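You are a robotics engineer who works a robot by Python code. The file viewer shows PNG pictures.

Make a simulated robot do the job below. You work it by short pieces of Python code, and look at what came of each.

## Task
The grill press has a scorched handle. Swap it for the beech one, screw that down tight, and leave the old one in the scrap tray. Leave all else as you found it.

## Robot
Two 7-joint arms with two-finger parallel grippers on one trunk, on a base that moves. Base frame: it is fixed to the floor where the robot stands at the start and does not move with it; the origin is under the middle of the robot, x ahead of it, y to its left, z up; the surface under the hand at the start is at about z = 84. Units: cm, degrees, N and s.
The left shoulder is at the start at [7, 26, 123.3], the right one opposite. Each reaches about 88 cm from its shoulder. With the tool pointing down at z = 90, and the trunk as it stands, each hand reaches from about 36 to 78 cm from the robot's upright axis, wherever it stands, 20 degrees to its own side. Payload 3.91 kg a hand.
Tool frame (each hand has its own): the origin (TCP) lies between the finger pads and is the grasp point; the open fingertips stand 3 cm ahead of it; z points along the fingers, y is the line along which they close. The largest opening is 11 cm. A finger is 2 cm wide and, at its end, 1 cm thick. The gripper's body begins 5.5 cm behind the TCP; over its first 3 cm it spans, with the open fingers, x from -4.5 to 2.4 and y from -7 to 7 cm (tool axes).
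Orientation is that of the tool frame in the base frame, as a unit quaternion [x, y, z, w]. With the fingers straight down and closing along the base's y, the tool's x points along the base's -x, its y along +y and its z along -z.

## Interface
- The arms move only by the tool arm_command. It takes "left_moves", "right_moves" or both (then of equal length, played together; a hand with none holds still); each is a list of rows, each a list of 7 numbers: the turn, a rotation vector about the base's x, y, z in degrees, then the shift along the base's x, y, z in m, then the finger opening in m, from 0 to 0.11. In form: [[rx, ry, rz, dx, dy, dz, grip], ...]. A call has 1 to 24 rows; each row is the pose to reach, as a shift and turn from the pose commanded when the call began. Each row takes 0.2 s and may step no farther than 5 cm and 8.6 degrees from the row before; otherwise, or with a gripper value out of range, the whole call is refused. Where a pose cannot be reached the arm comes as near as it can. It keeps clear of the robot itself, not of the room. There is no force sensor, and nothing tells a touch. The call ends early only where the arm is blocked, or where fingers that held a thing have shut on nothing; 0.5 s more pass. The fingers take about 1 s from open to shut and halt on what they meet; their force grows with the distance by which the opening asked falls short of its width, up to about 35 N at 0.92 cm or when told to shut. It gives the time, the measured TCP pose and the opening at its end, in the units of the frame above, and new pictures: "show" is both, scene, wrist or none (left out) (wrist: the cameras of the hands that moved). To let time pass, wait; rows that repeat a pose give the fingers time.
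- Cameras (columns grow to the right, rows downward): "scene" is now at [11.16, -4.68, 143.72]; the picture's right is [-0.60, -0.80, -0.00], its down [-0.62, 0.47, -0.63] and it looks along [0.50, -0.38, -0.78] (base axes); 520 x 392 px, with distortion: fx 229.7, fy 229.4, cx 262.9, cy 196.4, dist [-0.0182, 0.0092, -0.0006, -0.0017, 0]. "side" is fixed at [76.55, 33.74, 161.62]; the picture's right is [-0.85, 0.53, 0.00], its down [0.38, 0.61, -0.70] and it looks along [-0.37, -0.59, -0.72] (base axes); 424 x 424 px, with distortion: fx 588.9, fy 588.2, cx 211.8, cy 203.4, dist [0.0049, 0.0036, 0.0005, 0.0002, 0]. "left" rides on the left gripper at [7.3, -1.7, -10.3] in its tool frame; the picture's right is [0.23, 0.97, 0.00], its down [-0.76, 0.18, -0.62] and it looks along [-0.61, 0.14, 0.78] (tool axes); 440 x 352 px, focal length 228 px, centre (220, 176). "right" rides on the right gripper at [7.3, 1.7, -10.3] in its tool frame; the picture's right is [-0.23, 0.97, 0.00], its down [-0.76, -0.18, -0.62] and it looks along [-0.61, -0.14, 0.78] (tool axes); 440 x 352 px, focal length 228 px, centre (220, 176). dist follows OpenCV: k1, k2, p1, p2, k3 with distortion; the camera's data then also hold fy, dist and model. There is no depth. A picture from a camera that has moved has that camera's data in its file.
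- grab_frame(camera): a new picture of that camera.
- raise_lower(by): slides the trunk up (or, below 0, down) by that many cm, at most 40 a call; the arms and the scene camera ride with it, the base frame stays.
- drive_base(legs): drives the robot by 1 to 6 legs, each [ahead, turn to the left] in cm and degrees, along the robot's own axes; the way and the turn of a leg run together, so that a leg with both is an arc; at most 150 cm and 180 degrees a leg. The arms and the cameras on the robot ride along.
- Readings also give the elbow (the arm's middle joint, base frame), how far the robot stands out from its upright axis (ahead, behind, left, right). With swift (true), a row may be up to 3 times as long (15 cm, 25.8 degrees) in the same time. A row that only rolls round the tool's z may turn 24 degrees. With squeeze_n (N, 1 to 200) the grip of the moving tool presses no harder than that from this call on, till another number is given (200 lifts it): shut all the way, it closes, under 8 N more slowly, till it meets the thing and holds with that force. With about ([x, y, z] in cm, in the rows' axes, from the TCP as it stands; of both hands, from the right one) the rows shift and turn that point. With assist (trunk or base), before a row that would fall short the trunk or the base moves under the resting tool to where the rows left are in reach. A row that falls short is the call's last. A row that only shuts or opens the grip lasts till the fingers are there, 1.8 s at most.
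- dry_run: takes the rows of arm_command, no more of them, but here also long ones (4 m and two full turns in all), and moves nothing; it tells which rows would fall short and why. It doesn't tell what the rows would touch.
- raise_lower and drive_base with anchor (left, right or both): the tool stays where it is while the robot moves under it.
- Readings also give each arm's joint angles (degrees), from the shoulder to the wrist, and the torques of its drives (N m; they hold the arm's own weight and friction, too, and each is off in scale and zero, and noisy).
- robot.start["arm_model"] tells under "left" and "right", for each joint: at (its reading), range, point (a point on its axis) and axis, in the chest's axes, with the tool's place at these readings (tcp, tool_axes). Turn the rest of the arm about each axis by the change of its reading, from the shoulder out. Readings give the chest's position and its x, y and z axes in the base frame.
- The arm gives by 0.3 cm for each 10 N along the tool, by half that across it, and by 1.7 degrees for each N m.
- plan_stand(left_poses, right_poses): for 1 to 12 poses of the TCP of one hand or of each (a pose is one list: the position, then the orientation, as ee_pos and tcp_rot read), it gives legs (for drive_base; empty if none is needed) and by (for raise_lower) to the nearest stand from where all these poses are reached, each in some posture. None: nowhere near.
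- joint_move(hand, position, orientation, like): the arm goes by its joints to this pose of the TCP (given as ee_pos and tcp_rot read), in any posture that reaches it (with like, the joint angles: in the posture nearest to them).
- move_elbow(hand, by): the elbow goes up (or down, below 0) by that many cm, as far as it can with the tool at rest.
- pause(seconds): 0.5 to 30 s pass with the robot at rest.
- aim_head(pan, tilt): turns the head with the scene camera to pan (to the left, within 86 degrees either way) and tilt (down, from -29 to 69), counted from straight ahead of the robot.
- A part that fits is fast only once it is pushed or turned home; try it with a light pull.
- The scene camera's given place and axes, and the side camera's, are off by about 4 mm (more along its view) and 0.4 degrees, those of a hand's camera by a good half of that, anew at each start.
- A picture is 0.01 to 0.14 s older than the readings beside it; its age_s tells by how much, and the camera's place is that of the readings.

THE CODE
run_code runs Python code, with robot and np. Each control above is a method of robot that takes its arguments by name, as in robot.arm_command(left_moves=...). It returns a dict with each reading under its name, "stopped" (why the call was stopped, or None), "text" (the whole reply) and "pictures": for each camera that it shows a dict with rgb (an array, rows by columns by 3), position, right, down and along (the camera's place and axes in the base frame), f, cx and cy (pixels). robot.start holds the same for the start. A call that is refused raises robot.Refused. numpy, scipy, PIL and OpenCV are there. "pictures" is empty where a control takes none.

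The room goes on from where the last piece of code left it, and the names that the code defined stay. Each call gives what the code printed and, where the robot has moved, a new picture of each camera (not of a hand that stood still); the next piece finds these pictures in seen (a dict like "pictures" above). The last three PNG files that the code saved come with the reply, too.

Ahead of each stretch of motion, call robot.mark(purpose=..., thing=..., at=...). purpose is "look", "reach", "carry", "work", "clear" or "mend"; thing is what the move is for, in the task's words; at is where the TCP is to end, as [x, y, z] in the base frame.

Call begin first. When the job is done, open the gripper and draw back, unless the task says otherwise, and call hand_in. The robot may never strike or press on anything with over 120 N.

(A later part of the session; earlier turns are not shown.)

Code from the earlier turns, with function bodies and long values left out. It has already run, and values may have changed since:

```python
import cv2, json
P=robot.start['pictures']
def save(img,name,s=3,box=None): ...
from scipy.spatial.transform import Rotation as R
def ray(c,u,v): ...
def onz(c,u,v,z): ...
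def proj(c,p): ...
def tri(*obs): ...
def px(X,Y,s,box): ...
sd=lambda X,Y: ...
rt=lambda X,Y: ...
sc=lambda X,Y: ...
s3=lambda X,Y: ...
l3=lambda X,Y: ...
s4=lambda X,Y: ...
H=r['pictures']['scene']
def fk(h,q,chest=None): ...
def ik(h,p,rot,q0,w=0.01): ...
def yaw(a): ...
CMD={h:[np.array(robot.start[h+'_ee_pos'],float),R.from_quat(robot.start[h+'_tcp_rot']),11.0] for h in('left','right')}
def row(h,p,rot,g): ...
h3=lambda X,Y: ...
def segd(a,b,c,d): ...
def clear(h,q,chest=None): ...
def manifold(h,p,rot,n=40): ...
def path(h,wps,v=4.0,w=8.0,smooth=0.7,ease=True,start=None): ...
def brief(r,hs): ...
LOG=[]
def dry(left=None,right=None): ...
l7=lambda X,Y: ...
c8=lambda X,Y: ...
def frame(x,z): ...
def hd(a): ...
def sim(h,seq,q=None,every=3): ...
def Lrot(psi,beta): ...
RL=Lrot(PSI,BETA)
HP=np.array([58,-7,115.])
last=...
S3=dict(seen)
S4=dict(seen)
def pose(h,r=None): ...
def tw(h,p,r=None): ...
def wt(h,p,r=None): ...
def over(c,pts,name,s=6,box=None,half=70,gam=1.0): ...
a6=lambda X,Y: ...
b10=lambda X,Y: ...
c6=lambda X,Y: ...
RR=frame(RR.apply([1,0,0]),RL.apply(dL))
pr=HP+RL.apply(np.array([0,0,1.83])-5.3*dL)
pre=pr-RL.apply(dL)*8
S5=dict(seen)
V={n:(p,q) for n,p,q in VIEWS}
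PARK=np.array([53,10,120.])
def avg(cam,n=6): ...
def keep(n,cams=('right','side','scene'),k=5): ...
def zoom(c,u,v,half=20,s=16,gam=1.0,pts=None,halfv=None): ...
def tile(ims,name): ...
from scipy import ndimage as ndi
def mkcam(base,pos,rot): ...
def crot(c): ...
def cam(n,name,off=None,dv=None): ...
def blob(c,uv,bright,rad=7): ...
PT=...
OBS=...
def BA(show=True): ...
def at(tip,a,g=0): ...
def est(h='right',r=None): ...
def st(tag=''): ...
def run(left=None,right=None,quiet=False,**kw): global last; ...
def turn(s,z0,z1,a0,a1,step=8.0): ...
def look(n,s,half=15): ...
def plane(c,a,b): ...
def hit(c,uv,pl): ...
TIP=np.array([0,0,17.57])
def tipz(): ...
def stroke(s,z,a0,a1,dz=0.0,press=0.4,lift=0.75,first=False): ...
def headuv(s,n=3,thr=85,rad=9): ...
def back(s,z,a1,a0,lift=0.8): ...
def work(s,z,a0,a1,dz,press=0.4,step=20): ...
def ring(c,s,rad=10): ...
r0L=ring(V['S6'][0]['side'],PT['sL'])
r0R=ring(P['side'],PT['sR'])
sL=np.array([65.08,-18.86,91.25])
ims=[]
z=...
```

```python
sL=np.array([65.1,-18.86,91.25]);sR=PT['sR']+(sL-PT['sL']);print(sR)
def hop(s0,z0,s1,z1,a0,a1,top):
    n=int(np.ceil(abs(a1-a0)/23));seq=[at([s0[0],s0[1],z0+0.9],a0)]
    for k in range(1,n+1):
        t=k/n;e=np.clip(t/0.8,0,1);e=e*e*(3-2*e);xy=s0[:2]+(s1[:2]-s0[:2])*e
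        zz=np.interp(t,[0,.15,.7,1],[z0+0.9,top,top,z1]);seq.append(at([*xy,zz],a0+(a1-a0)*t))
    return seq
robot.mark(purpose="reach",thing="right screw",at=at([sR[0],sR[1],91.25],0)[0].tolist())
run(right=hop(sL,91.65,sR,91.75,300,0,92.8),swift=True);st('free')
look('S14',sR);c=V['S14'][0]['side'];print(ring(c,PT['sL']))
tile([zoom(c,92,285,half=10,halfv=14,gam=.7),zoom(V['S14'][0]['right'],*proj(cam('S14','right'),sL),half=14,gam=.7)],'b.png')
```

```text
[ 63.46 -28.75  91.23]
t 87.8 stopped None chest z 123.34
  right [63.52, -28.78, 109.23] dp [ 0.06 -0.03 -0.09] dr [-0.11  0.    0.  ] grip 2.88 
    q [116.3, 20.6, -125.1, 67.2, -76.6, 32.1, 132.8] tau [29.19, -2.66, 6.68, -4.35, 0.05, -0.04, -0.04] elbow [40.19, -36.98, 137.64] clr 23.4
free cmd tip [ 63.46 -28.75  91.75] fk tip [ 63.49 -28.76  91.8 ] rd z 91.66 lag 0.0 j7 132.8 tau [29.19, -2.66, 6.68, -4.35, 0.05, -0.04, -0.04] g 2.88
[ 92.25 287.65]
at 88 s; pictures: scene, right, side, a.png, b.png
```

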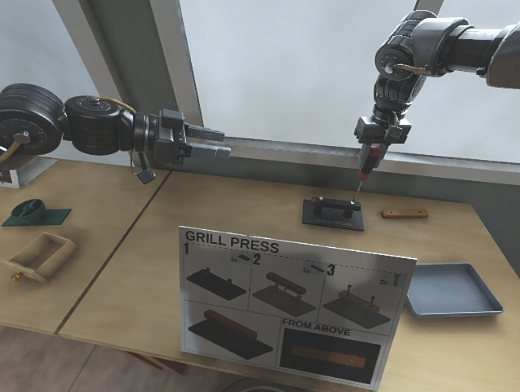

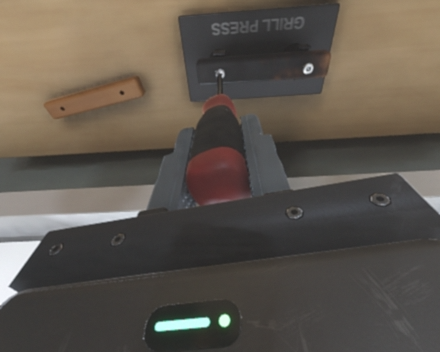

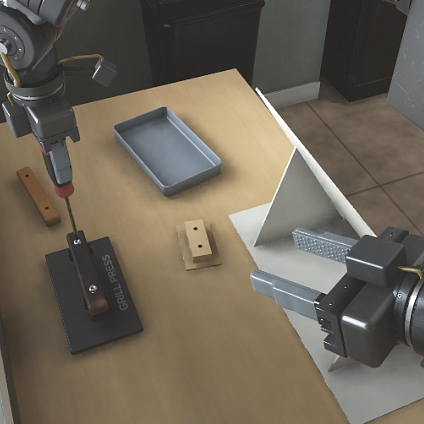

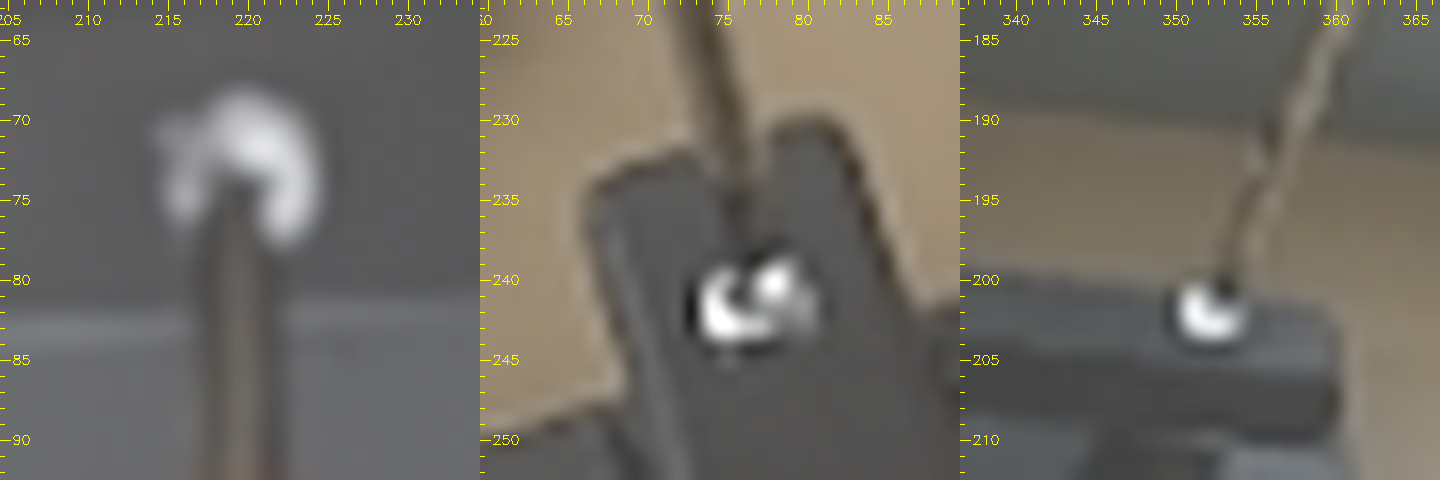

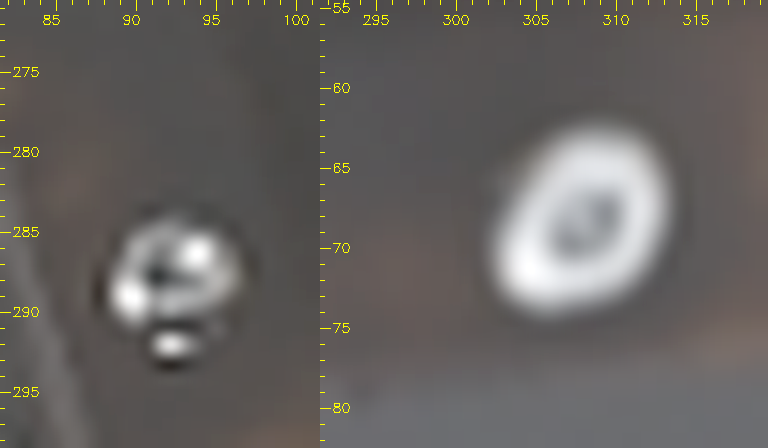

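```python
sR=np.array([63.41,-28.75,91.23])
robot.mark(purpose="work",thing="right screw",at=at([sR[0],sR[1],91.25],0)[0].tolist())
run(right=[at([sR[0],sR[1],91.25],0),at([sR[0],sR[1],90.75],0),at([sR[0],sR[1],90.75],8)],quiet=True);st('8')
a=8;peak=0
while a<100:
    run(right=turn(sR,90.75,90.75,a,a+12,12),quiet=True);a+=12;st(str(a))
    t=-last['right_joint torques'][6];peak=max(peak,t)
    if peak>0.17 and t<peak*0.7: break
run(right=turn(sR,90.75,90.8,a,300,20),quiet=True,swift=True);st('300')
look('S15',sR)
```

```text
8 cmd tip [ 63.41 -28.75  90.75] fk tip [ 63.67 -28.76  91.29] rd z 91.27 lag -0.2 j7 126.5 tau [21.3, -2.8, 4.99, -2.86, 0.12, 0.63, -0.01] g 2.88
20 cmd tip [ 63.41 -28.75  90.75] fk tip [ 63.63 -28.79  91.27] rd z 91.26 lag -0.1 j7 116.1 tau [21.16, -2.66, 3.93, -2.88, -0.28, 0.16, 0.09] g 2.88
32 cmd tip [ 63.41 -28.75  90.75] fk tip [ 63.66 -28.75  91.29] rd z 91.26 lag -0.3 j7 105.4 tau [21.82, -3.08, 4.47, -3.05, 0.06, 0.26, -0.02] g 2.88
44 cmd tip [ 63.41 -28.75  90.75] fk tip [ 63.63 -28.76  91.31] rd z 91.27 lag -0.2 j7 94.3 tau [21.3, -3.01, 4.11, -3.56, -0.23, 0.4, -0.08] g 2.88
56 cmd tip [ 63.41 -28.75  90.75] fk tip [ 63.62 -28.66  91.37] rd z 91.31 lag -0.2 j7 81.1 tau [21.7, -2.52, 4.17, -3.21, 0.02, 0.22, 0.03] g 2.88
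68 cmd tip [ 63.41 -28.75  90.75] fk tip [ 63.56 -28.66  91.25] rd z 91.06 lag -0.4 j7 70.5 tau [22.9, -3.94, 5.16, -3.2, -0.08, 0.19, 0.02] g 2.88
80 cmd tip [ 63.41 -28.75  90.75] fk tip [ 63.57 -28.79  91.04] rd z 91.30 lag -0.1 j7 58.0 tau [22.74, -2.24, 4.79, -3.41, 0.05, -0.34, -0.07] g 2.88
92 cmd tip [ 63.41 -28.75  90.75] fk tip [ 63.52 -28.76  91.04] rd z 91.22 lag -0.2 j7 45.8 tau [22.51, -2.45, 4.25, -3.7, -0.07, -0.14, 0.01] g 2.88
104 cmd tip [ 63.41 -28.75  90.75] fk tip [ 63.57 -28.74  91.09] rd z 91.22 lag -0.2 j7 34.7 tau [22.54, -3.47, 4.16, -3.79, -0.16, 0.42, -0.08] g 2.88
300 cmd tip [ 63.41 -28.75  90.8 ] fk tip [ 63.62 -28.83  91.3 ] rd z 91.27 lag -0.3 j7 -158.3 tau [21.92, -3.26, 4.08, -3.98, 0.02, 0.53, -0.03] g 2.88
at 96 s; pictures: scene, right, side, a.png
```

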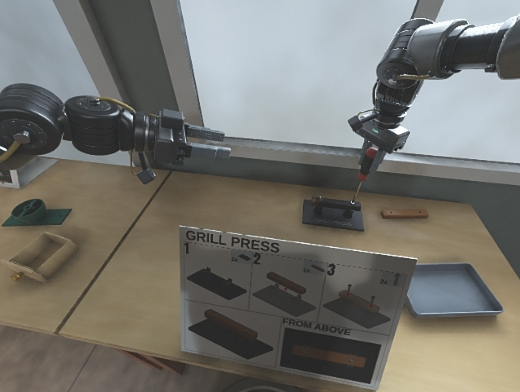

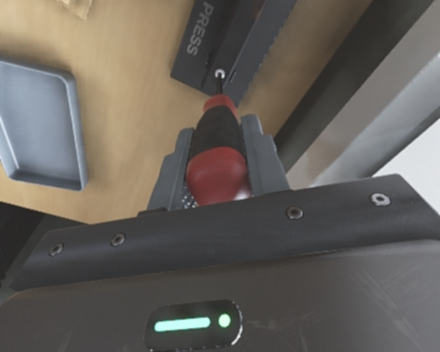

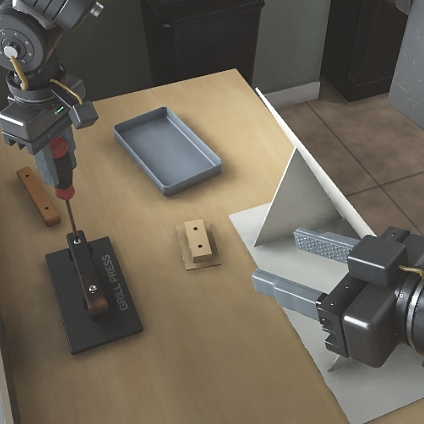

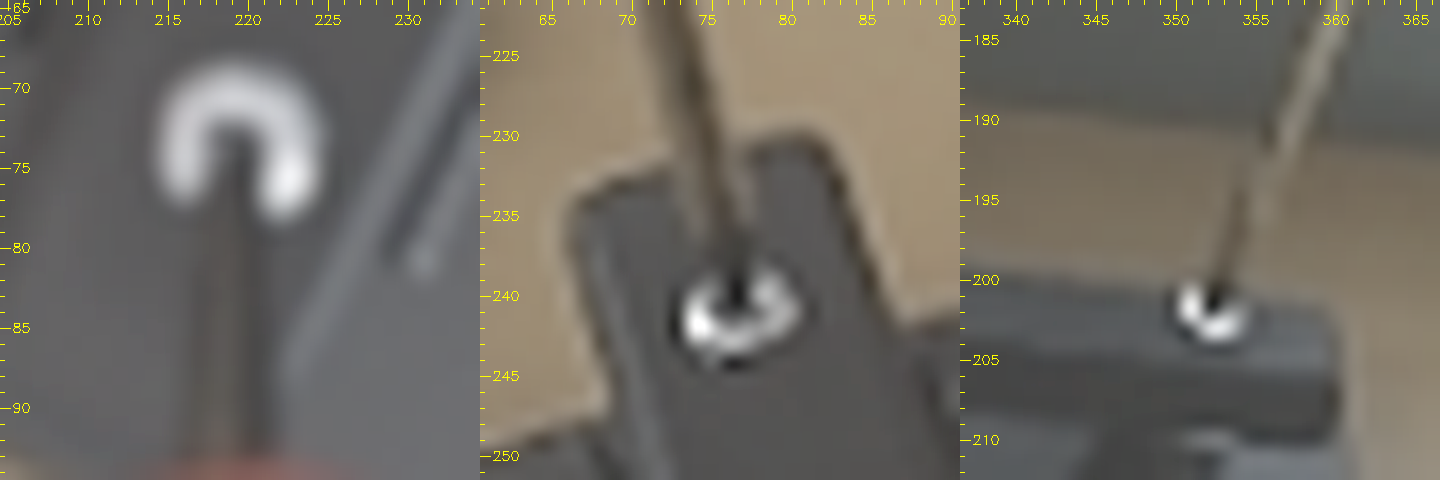

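```python
k=-np.diff(proj(cam('S6','side'),[PT['sR'],PT['sR']+[0,0,1]]),axis=0)[0,1];print(k)
ims=[];z=91.2
for i in range(6):
    back(sR,z,300,0);c=avg('side',4);uv=ring(c,PT['sR']);rise=(r0R[1]-uv[1])/k;print('lifted: head',uv,'rise %.2f'%rise);ims.append(zoom(c,76,238,half=7,halfv=12,gam=.7))
    if rise<0.075*(i+1)-0.13: print('not rising');break
    work(sR,z,0,300,0.078,press=0.42);z+=0.078
ims.append(zoom(avg('side'),76,238,half=7,halfv=12,gam=.7))
tile(ims,'a.png')
```

```text
4.170985543496045
lifted: head [ 76.75 240.85] rise 0.07
turn cmd tip [ 63.41 -28.75  90.86] fk tip [ 63.55 -28.69  91.45] rd z 91.72 lag -0.4 j7 -158.9 tau [18.58, -3.0, 2.81, -2.9, 0.03, 0.09, -0.07] g 2.88
lifted: head [ 76.65 240.55] rise 0.14
turn cmd tip [ 63.41 -28.75  90.94] fk tip [ 63.52 -28.81  91.62] rd z 91.68 lag -0.0 j7 -159.6 tau [19.22, -2.72, 3.86, -3.14, 0.19, -0.18, 0.03] g 2.88
lifted: head [ 76.75 240.25] rise 0.22
turn cmd tip [ 63.41 -28.75  91.01] fk tip [ 63.51 -28.79  91.64] rd z 91.76 lag -0.3 j7 -160.0 tau [18.6, -2.76, 3.2, -3.19, 0.08, 0.06, -0.02] g 2.88
lifted: head [ 76.25 239.85] rise 0.31
turn cmd tip [ 63.41 -28.75  91.09] fk tip [ 63.68 -28.87  91.51] rd z 91.44 lag -0.0 j7 -160.0 tau [23.03, -3.07, 4.11, -3.75, -0.02, 0.17, -0.07] g 2.88
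lifted: head [ 76.15 239.45] rise 0.41
turn cmd tip [ 63.41 -28.75  91.17] fk tip [ 63.63 -28.74  91.85] rd z 91.97 lag -0.2 j7 -159.1 tau [18.66, -3.8, 3.21, -2.87, 0.13, 0.25, -0.04] g 2.88
lifted: head [ 76.05 239.25] rise 0.46
turn cmd tip [ 63.41 -28.75  91.25] fk tip [ 63.59 -28.86  91.55] rd z 91.64 lag -0.0 j7 -159.3 tau [22.12, -3.0, 3.97, -3.22, 0.01, 0.5, 0.0] g 2.88
at 139 s; pictures: scene, right, side, a.png
```

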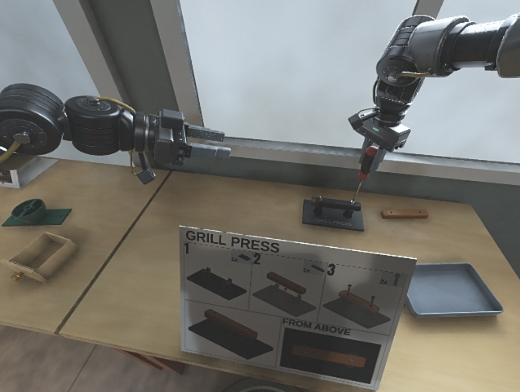

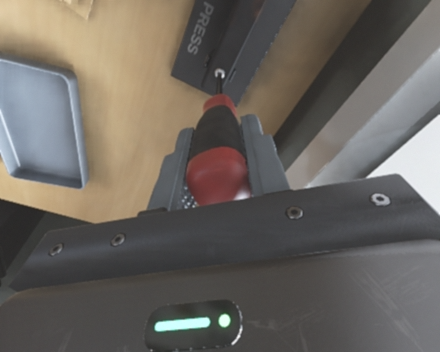

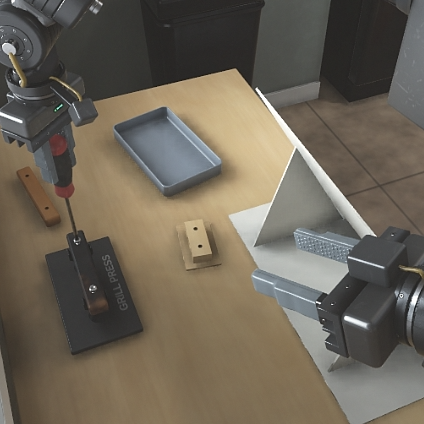

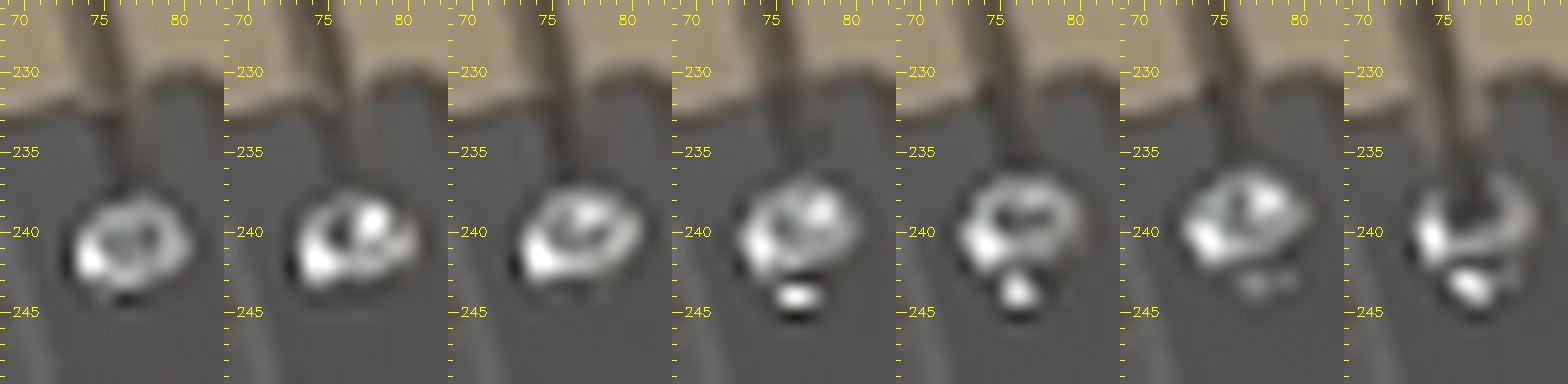

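```python
def to_handover(s,z,a):
    w=[at([s[0],s[1],z+1.2],a)]
    if a>150: rest=[([62.5,s[1]*.7-3,114],yaw(a*.67),0),([61,s[1]*.3-7,117.5],yaw(a*.33),0),(pr,RR,0)];ww=22
    else: rest=[([63,s[1]*.7-3,115],yaw(a*.6+5),0),(pr,RR,0)];ww=8
    return w+path('right',rest,v=3.5,w=ww,start=w[0])
prr=to_handover(sR,91.6,300)
pl=path('left',[(HP+RL.apply([0,0,-7]),RL,5.5),(HP,RL,4.8)],v=3)
pl=[tuple(CMD['left'])]*(len(prr)-3)+pl
if dry(left=pl,right=prr):
    robot.mark(purpose="carry",thing="screwdriver",at=pr.tolist())
    run(left=pl,right=prr,swift=True)
print(ring(avg('side'),PT['sR']))
```

```text
21 rows: right hand would fall short: row 11, 12, 13, 14, 15, 16, 17, 18, 19, 20, 21 (row 11: joint 3, 7 at its end (1 is at the shoulder); short by 0.6 cm and 130.0 degrees; another posture of the arm reaches the last pose; with assist the robot looks for a place from which the rows are in reach)
[ 87.45 230.55]
at 139 s; pictures: scene, side
```

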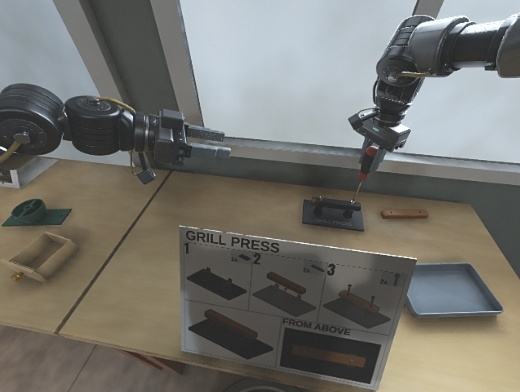

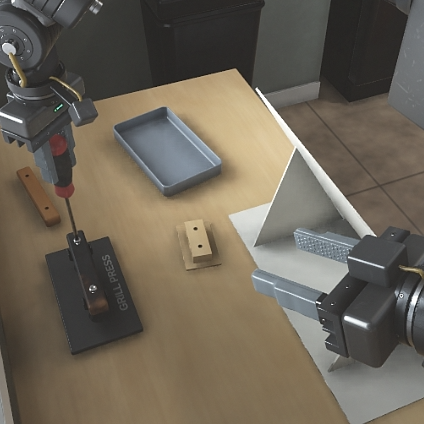

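```python
def rows_(h,s):
    out=[];prev=np.zeros(3)
    for x in s:
        r_=row(h,*x);v=np.array(r_[:3]);n=np.linalg.norm(v)
        if n>1e-6:
            v=min([v,v-360*v/n],key=lambda a:np.linalg.norm(a-prev))
        prev=v;out.append([*map(float,v),*r_[3:]])
    return out
def dry(left=None,right=None):
    seq={h:s for h,s in(('left',left),('right',right)) if s}
    n=max(len(s) for s in seq.values())
    for h in seq: seq[h]=list(seq[h])+[seq[h][-1]]*(n-len(seq[h]))
    idx=np.unique(np.linspace(0,n-1,min(n,24)).round().astype(int))
    t=robot.dry_run(**{h+'_moves':rows_(h,[s[i] for i in idx]) for h,s in seq.items()})['text']
    print(n,'rows:',t);return t.startswith('every row')
if dry(left=pl,right=prr):
    robot.mark(purpose="carry",thing="screwdriver",at=pr.tolist())
    run(left=pl,right=prr,swift=True)
    print(ring(avg('side'),PT['sR'],rad=7))
```

```text
21 rows: every row is in reach
t 143.3 stopped None chest z 123.37
  left [58.02, -6.97, 115.08] dp [0.02 0.03 0.08] dr [-0.05 -0.1   0.44] grip 4.75 
    q [76.9, 21.8, -66.1, 100.3, -40.0, -7.7, 83.6] tau [20.21, 1.32, 9.57, 1.56, 1.89, -0.08, 0.13] elbow [42.59, 37.95, 116.65] clr 17.0
  right [58.95, -10.15, 119.44] dp [-0.02 -0.03 -0.  ] dr [0.17 0.2  0.18] grip 2.88 
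    q [123.3, 11.4, -114.5, 69.9, -71.7, 49.5, 135.3] tau [26.85, 0.61, 7.27, -4.91, 0.39, 0.23, 0.08] elbow [39.22, -30.6, 143.13] clr 24.7
[ 76.45 238.85]
at 143 s; pictures: scene, right, left, side
```

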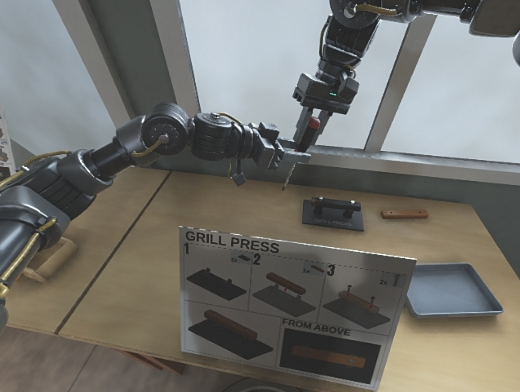

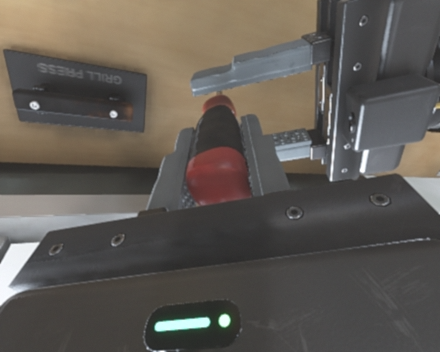

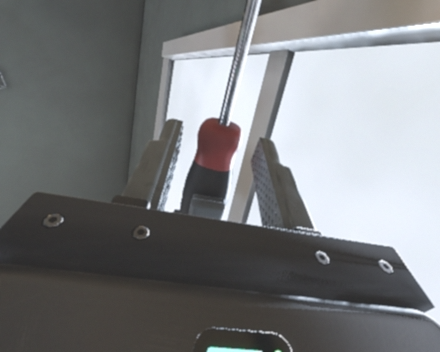

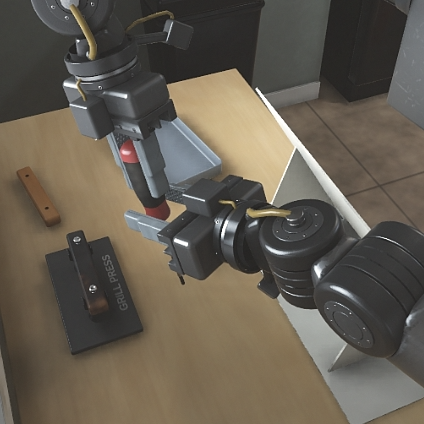

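```python
S16=keep('S16',('right','side','scene','left'))
tile([zoom(S4['left'],230,90,half=60,halfv=90,s=5,gam=.7),zoom(S16['left'],230,90,half=60,halfv=90,s=5,gam=.7)],'a.png')
tile([zoom(x['right'],220,140,half=45,halfv=75,s=5,gam=.7) for x in(S5,V['S6'][0],S16)],'b.png')
tile([zoom(x['side'],150,215,half=45,halfv=80,s=6,gam=.8) for x in(S4,S5,S16)],'c.png')
```

```text
at 143 s; pictures: a.png, b.png, c.png
```

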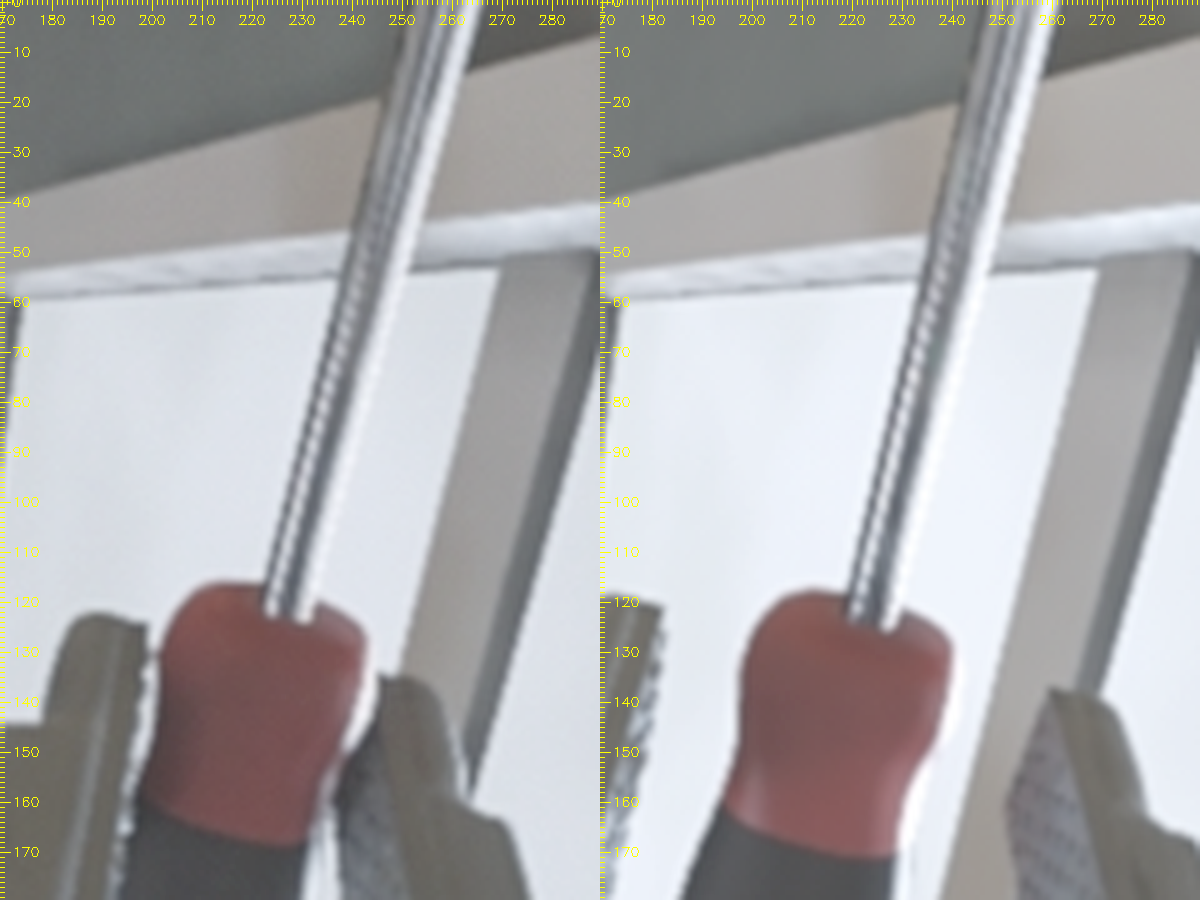

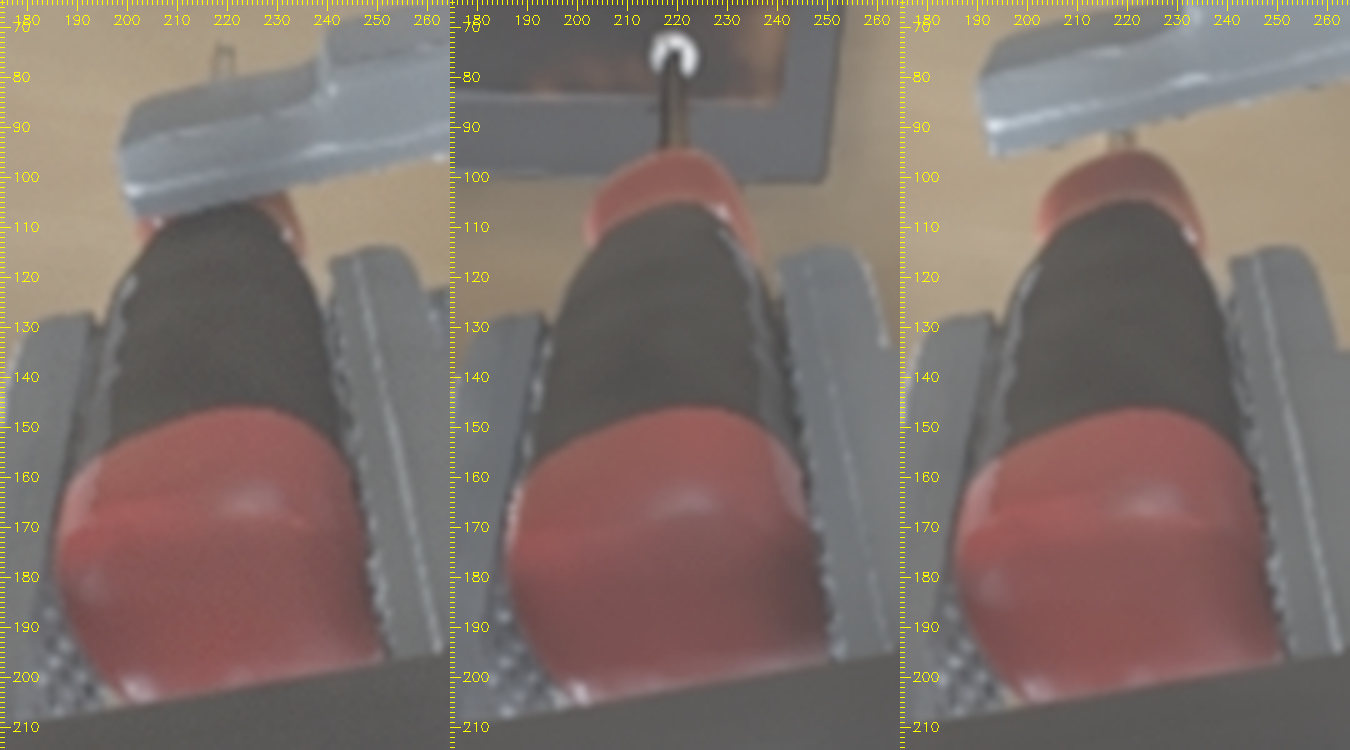

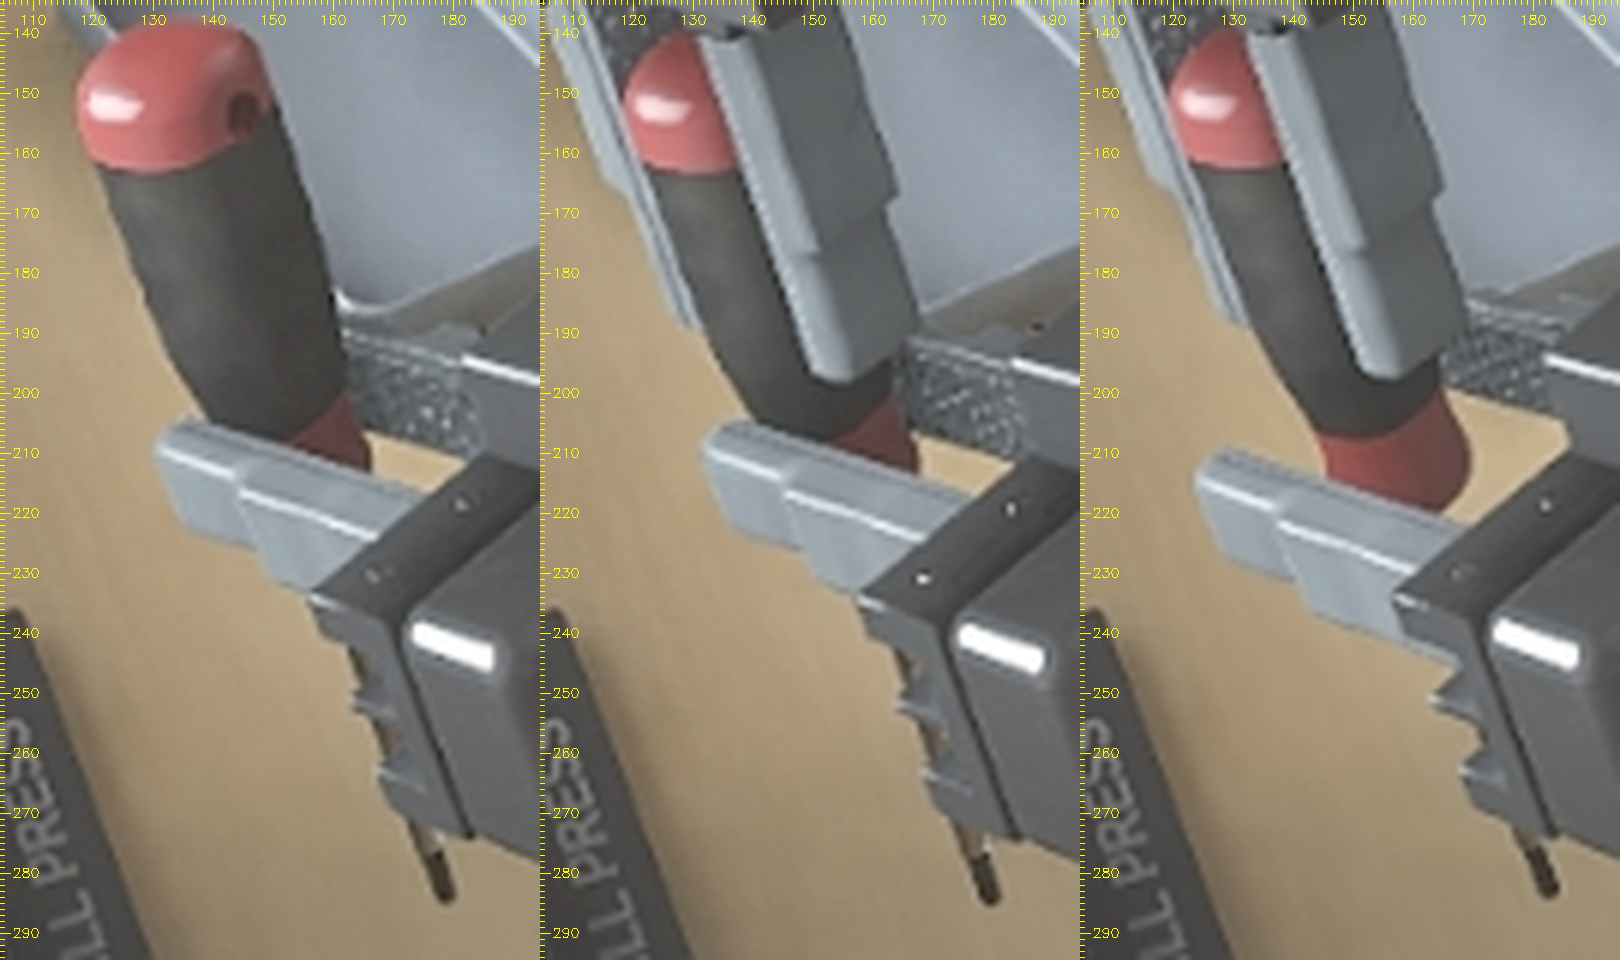

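```python
HP2=HP+RL.apply([0,-0.1,0])
robot.mark(purpose="reach",thing="screwdriver",at=HP2.tolist())
run(left=[(HP2,RL,4.8),(HP2,RL,0)])
assert 2.4<last['left_grip_width']<3.0
YA=80.6
prr=[(pr,RR,5)]+path('right',[(pre,RR,5)],v=3,start=(pr,RR,5))
robot.mark(purpose="clear",thing="screwdriver",at=pre.tolist())
run(right=prr)
S17=keep('S17',('right','side','scene','left'))
pl=path('left',[(PARK,RL,0)],v=4)
prr=path('right',[([62,-18,124],yaw(30),4.5),([65.1,-18.86,106],yaw(70),3),([65.1,-18.86,97],yaw(YA),2.6)],v=3.5)
if dry(left=pl,right=prr):
    robot.mark(purpose="reach",thing="left screw",at=[65.1,-18.86,94.1])
    run(left=pl,right=prr)
    S18=keep('S18')
    save(S18['right'],'a.png',3)
```

```text
t 144.1 stopped None chest z 123.37
  left [57.95, -7.06, 115.0] dp [ 0.05 -0.03  0.  ] dr [-0.02 -0.01  0.28] grip 2.64 
    q [76.9, 21.9, -66.0, 100.7, -40.1, -7.9, 83.8] tau [19.87, 0.71, 9.32, 0.24, 1.93, -0.1, 0.07] elbow [42.59, 37.95, 116.65] clr 17.0
t 146.7 stopped None chest z 123.32
  right [59.72, -12.49, 126.9] dp [ 0.05 -0.13 -0.19] dr [0.17 0.22 0.07] grip 4.98 
    q [132.8, 4.9, -131.0, 58.8, -70.9, 69.0, 126.3] tau [25.21, 0.35, 4.26, -6.17, 0.33, 0.31, -0.03] elbow [36.26, -27.1, 147.55] clr 26.5
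12 rows: every row is in reach
t 149.7 stopped None chest z 123.22
  left [53.11, 9.83, 120.04] dp [ 0.11 -0.17  0.04] dr [-0.02 -0.01  0.28] grip 2.63 
    q [78.5, 47.4, -57.9, 117.9, -44.3, 5.9, 91.8] tau [17.1, 2.3, 9.33, -0.61, 2.1, -0.15, 0.14] elbow [34.44, 51.74, 119.08] clr 21.3
  right [65.02, -19.0, 96.85] dp [-0.08 -0.14 -0.15] dr [ 0.09  0.07 -0.01] grip 2.49 
    q [104.5, 9.0, -129.4, 63.3, -62.0, 29.0, 65.9] tau [29.68, -0.06, 5.99, -4.26, 0.01, 0.05, 0.01] elbow [43.85, -29.75, 130.54] clr 18.8
at 150 s; pictures: scene, right, left, side, a.png
```

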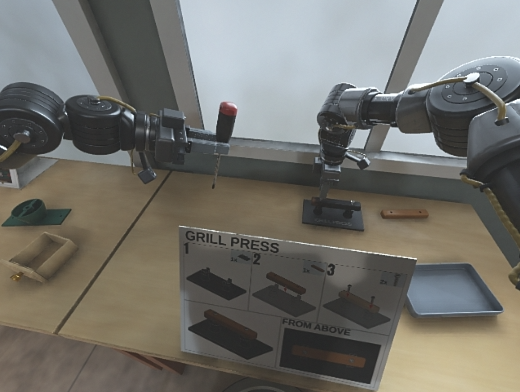

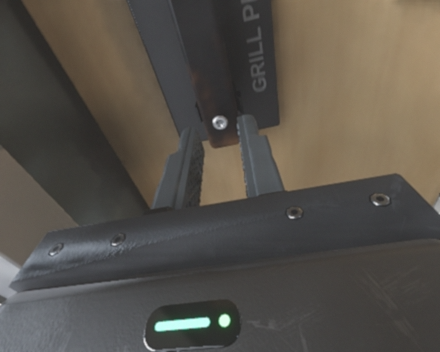

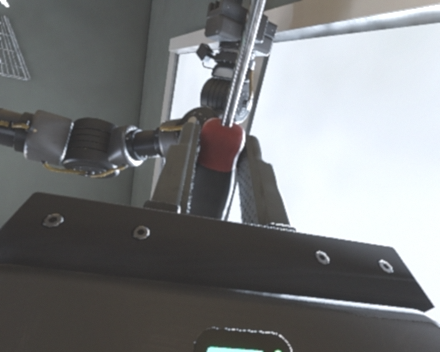

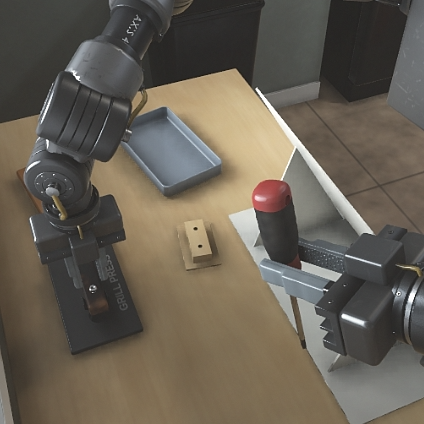

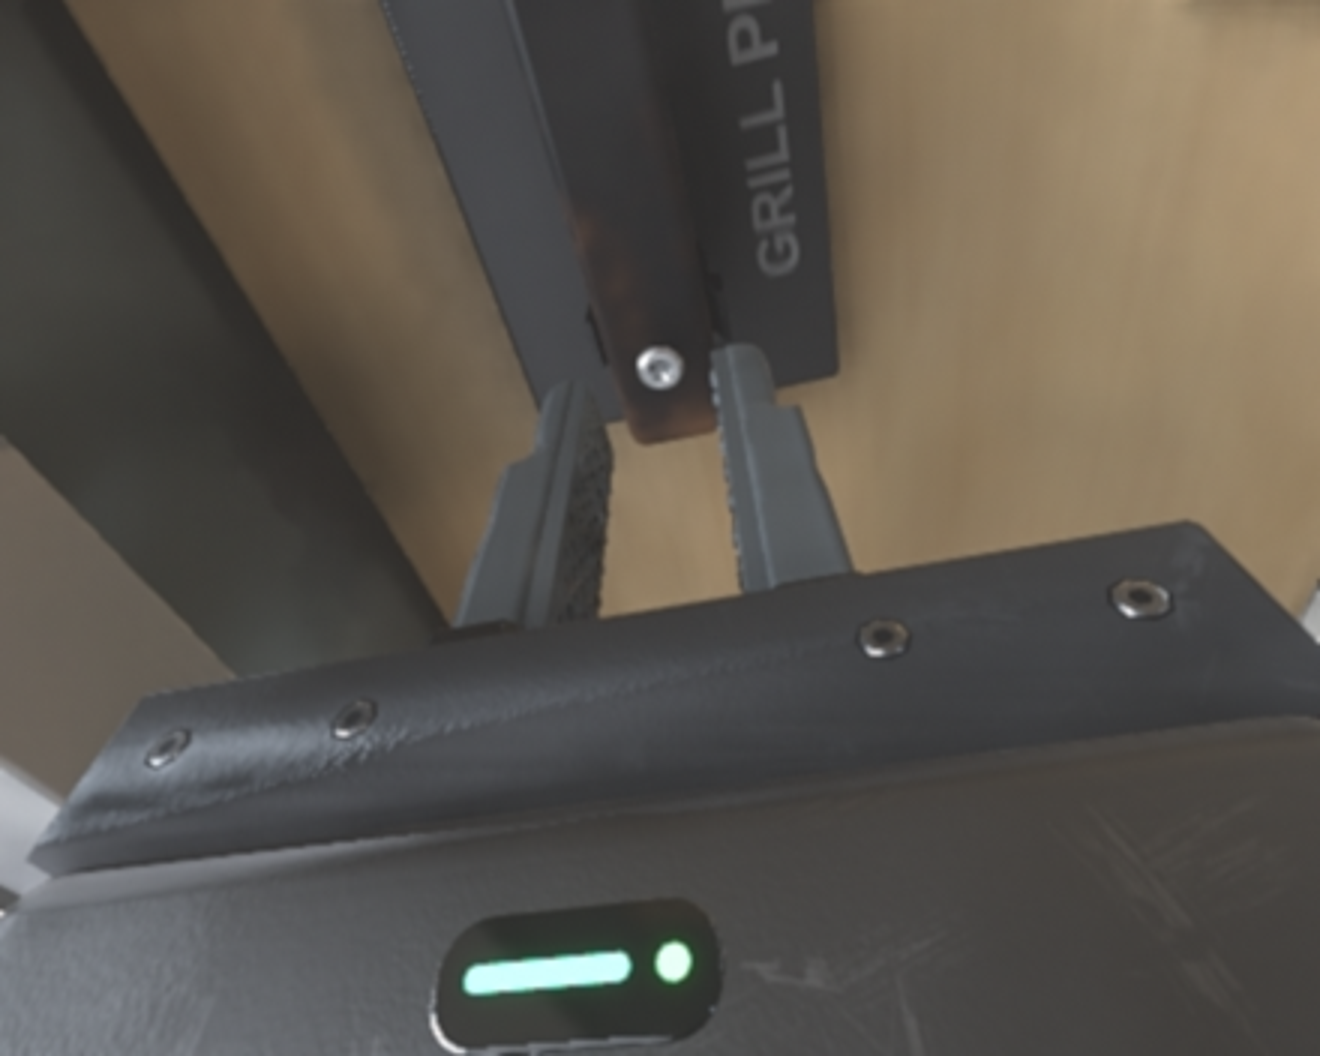

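```python
def fuse(r,cmd=None):
    p,ro=est('right',r);a,b=pose('right',r)
    ps=[p,a];rs=[ro,b];w=[1.3,1]
    if cmd is not None: ps.append(cmd[0]);rs.append(cmd[1]);w.append(1)
    return np.average(ps,0,w),R.concatenate(rs).mean(w)
def findlog(j7): return [r for r in LOG if r['right_joint angles'][6]==j7][0]
for n,j in(('S9',50.4),('S10',-48.1),('S11',-151.9),('S13',-151.1),('S15',-158.3)): V[n]=(V[n][0],fuse(findlog(j)))
for n,j in(('S4',125.5),('S5',136.3),('S6',136.9),('S7',140.4),('S14',132.8),('S16',135.3),('S17',126.3),('S18',65.9)):
    f=fuse(findlog(j),V[n][1]);print(n,f[0]-V[n][1][0]);V[n]=(V[n][0],f)
def keep(n,cams=('right','side','scene'),k=5,free=True):
    V[n]=({c:avg(c,k) for c in cams},fuse(last,CMD['right'] if free else None));return V[n][0]
PT['uL']=PT['sL']+[0,0,.5];PT['uR']=PT['sR']+[0,0,.5]
cs0=cam('P','side');PT['k1']=onz(cs0,*sd(1400,672)[1:],86);PT['k2']=onz(cs0,*sd(1368,550)[1:],86)
def addobs(n,name,ks,sig=0.3):
    for k in ks.split():
        c=cam(n,name);uv=proj(c,PT[k]);br=k[0] in 'su';d=np.linalg.norm(PT[k]-c['position'])
        b=blob(c,uv,br,(8 if br else 4) if d>25 else (13 if br else 8))
        print(n,name,k,uv,b)
        if b is not None and np.linalg.norm(b[0]-uv)<5: OBS.append((n,name,k,b[0],sig))
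OBS=[o for o in OBS if not(o[0]=='S5' and o[2]=='T_tip1')]
for a in(('S6','side','k1 k2'),('S9','right','k1'),('S10','right','k1 k2 sR'),('S11','right','k1 k2'),('S13','right','k1 k2'),('S7','right','sR h1'),('S14','right','uL h1 h2'),('S16','right','uL uR'),('S17','right','uL uR'),('S18','right','uL')): addobs(*a)
OBS.append(('S17','side','uL',ring(S17['side'],PT['uL'],7)-[.08,.06],.3));OBS.append(('S17','side','uR',ring(S17['side'],PT['uR'],7)-[.1,0],.3))
BA()
tile([zoom(S18['right'],220,125,half=35,s=10,gam=.7),zoom(S18['side'],92,280,half=22,s=16,gam=.7,pts=proj(cam('S18','side'),V['S18'][1][0]+V['S18'][1][1].apply([[-1,1.25,3],[-1,-1.25,3]])))],'a.png')
save(V['S10'][0]['right'],'b.png',3)
```

```text
S4 [-0.02 -0.05 -0.02]
S5 [ 0.02 -0.05  0.02]
S6 [ 0.06  0.   -0.01]
S7 [ 0.03 -0.01 -0.06]
S14 [ 0.02  0.   -0.01]
S16 [-0.01 -0.03  0.02]
S17 [ 0.02 -0.05 -0.09]
S18 [-0.02 -0.07 -0.06]
S6 side k1 [199.57 245.57] (array([199.62, 245.75]), np.float64(3.3048461340403303))
S6 side k2 [195.   228.14] (array([195.1 , 228.22]), np.float64(3.3939415148578984))
S9 right k1 [383.62  19.13] (array([380.94,  15.94]), np.float64(5.641895835477563))
S10 right k1 [236.19 180.63] None
S10 right k2 [255.68 185.51] (array([260.  , 182.21]), np.float64(4.855391430717712))
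S10 right sR [300.45  91.26] (array([301.79,  86.39]), np.float64(10.042138757087665))
S11 right k1 [59.4  38.43] (array([61.79, 37.49]), np.float64(5.002710745306043))
S11 right k2 [52.45 66.3 ] (array([54.67, 65.33]), np.float64(4.440193529060252))
S13 right k1 [60.19 38.71] (array([62.7 , 37.91]), np.float64(4.982787485166879))
S13 right k2 [53.47 66.6 ] (array([55.84, 65.84]), np.float64(4.289789073486061))
S7 right sR [135.47  79.64] (array([135.19,  80.73]), np.float64(9.686167402676475))
S7 right h1 [54.99 97.04] (array([54.67, 97.63]), np.float64(3.672653186327036))
S14 right uL [307.53  67.91] (array([307.93,  68.39]), np.float64(10.692657866201477))
S14 right h1 [121.71  91.87] (array([121.43,  92.36]), np.float64(3.7899516638136106))
S14 right h2 [ 62.54 107.8 ] (array([ 62.04, 108.27]), np.float64(3.5402615395598613))
S16 right uL [113.48 113.69] (array([113.05, 113.86]), np.float64(8.018640596081465))
S16 right uR [ 34.94 104.83] (array([ 34.04, 105.15]), np.float64(9.251246977984467))
S17 right uL [129.45  96.1 ] (array([128.8 ,  96.06]), np.float64(7.233407740578475))
S17 right uR [65.12 87.1 ] (array([63.93, 87.  ]), np.float64(8.073038411659587))
S18 right uL [222.13 123.72] (array([219.23, 122.16]), np.float64(14.45443362930162))
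cost 9.0 n 55
right [-0.19 -0.03 -0.06 -0.31  0.01  0.16] [0.08 0.07 0.15 0.14 0.1  0.09]
side [-0.01 -0.16 -0.1  -0.08 -0.37  0.29] [0.25 0.25 0.32 0.18 0.13 0.21]
scene [-0.06 -0.08 -0.01 -0.07  0.11  0.08] [0.36 0.33 0.36 0.27 0.25 0.38]
T_tip1 [-0.03 -0.03 17.48] [0.07 0.07 0.23]
b1 [ 45.95 -29.14  84.31] [0.12 0.14 0.29]
b2 [ 49.27 -19.88  84.25] [0.12 0.14 0.28]
b3 [ 45.05 -27.82  86.02] [0.12 0.14 0.28]
b4 [ 47.67 -20.37  86.05] [0.12 0.14 0.27]
c1 [ 60.66 -13.2   84.89] [0.13 0.14 0.27]
c3 [ 68.   -34.52  84.8 ] [0.16 0.17 0.3 ]
h1 [ 64.09 -43.66  86.05] [0.07 0.07 0.18]
h2 [ 64.21 -53.7   86.02] [0.09 0.1  0.2 ]
k1 [ 45.5  -21.7   85.94] [0.13 0.06 0.31]
k2 [ 44.15 -25.48  85.92] [0.17 0.13 0.36]
sL [ 65.2  -18.92  91.37] [0.05 0.06 0.19]
sR [ 63.55 -28.8   91.33] [0.06 0.06 0.19]
uL [ 65.16 -18.87  91.87] [0.05 0.05 0.2 ]
uR [ 63.51 -28.78  91.88] [0.06 0.08 0.21]
at 150 s; pictures: a.png, b.png
```

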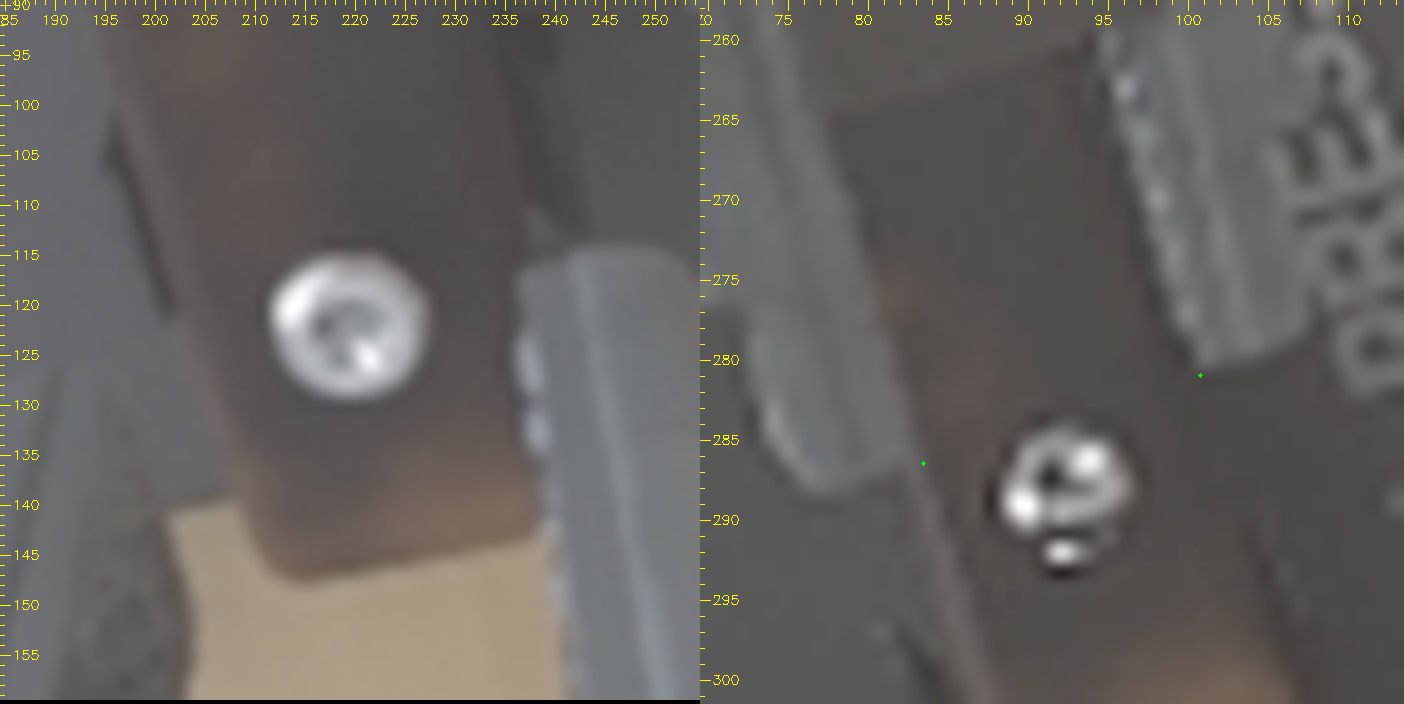

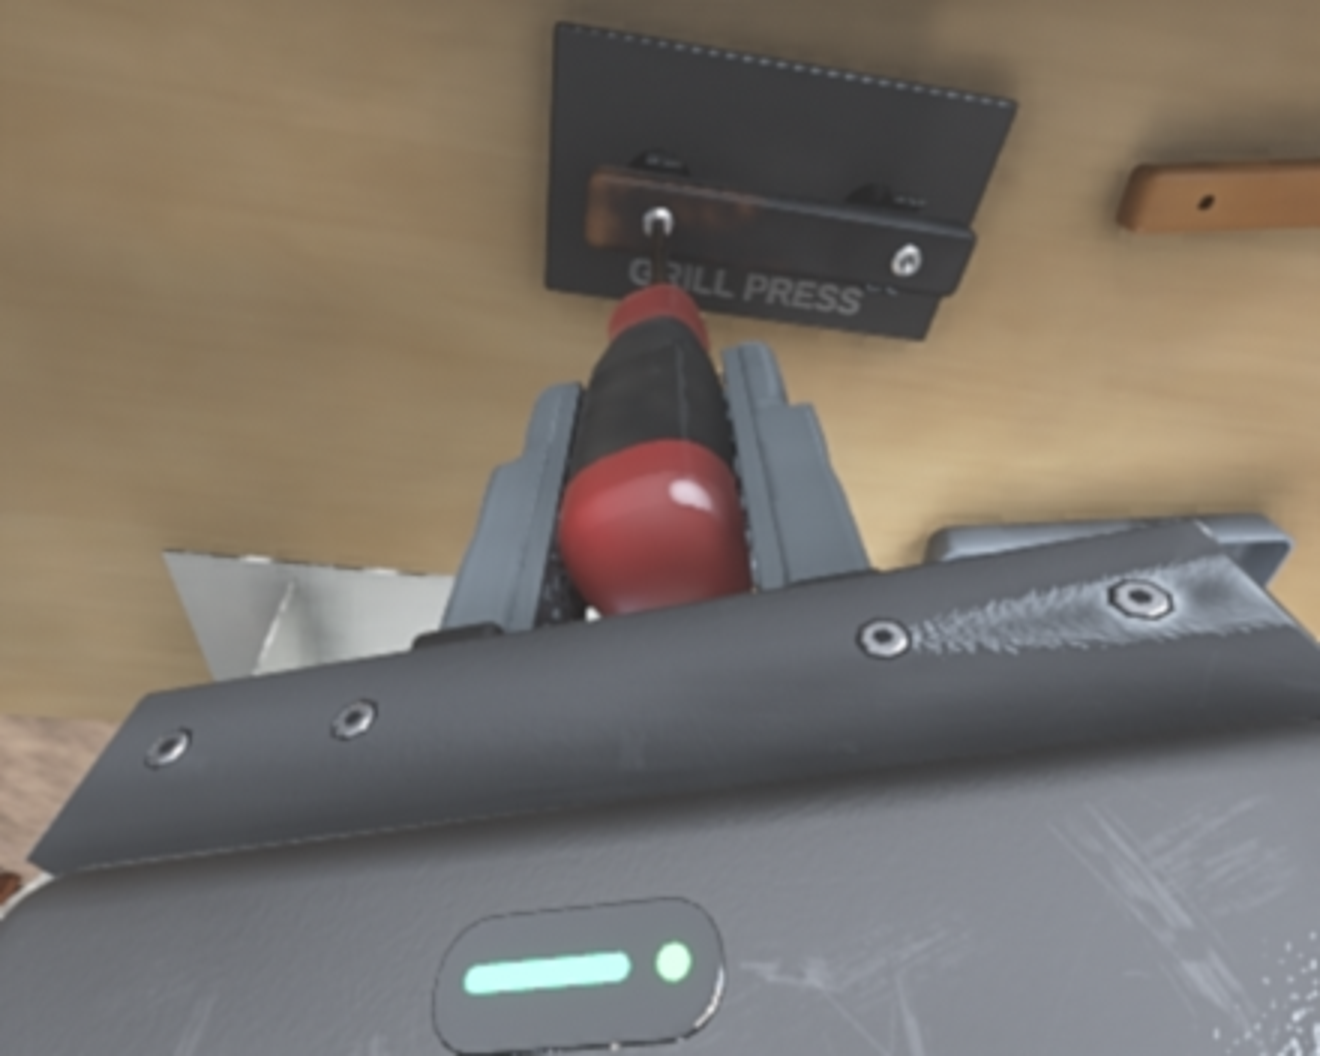

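```python
def tcp(xy,z,g,a=None): return (np.array([xy[0],xy[1],z],float),yaw(YA if a is None else a),g)
gL=np.array([65.14,-18.85])
run(right=path('right',[tcp(gL,94.25,2.2)],v=1.5)+[tcp(gL,94.25,0)],squeeze_n=15)
S=keep('S19')
ims=[zoom(S['right'],220,130,half=30,s=8,gam=.7),zoom(S['side'],92,283,half=15,s=16,gam=.7)]
if 0.7<last['right_grip_width']<1.3:
    robot.mark(purpose="carry",thing="left screw",at=[45.5,-21.7,89.5])
    run(right=[tcp(gL,94.5,0),tcp(gL,94.8,0)])
    S=keep('S20');ims+=[zoom(S['side'],92,283,half=15,s=16,gam=.7)]
tile(ims,'a.png')
```

```text
t 152.3 stopped None chest z 123.23
  right [65.19, -18.73, 94.21] dp [ 0.05  0.12 -0.04] dr [ 0.1   0.24 -0.09] grip 0.98 
    q [99.8, 9.2, -125.1, 60.0, -64.9, 24.8, 62.7] tau [29.09, -1.42, 5.86, -3.93, -0.07, 0.05, -0.03] elbow [44.43, -29.53, 128.15] clr 17.1
t 153.0 stopped None chest z 123.23
  right [65.18, -18.79, 94.73] dp [ 0.04  0.06 -0.07] dr [ 0.1   0.24 -0.09] grip 0.98 
    q [100.4, 9.4, -124.8, 60.4, -65.4, 24.9, 62.8] tau [30.73, -0.83, 6.06, -4.17, -0.06, 0.09, -0.05] elbow [44.81, -29.55, 128.36] clr 17.3
at 153 s; pictures: scene, right, side, a.png
```

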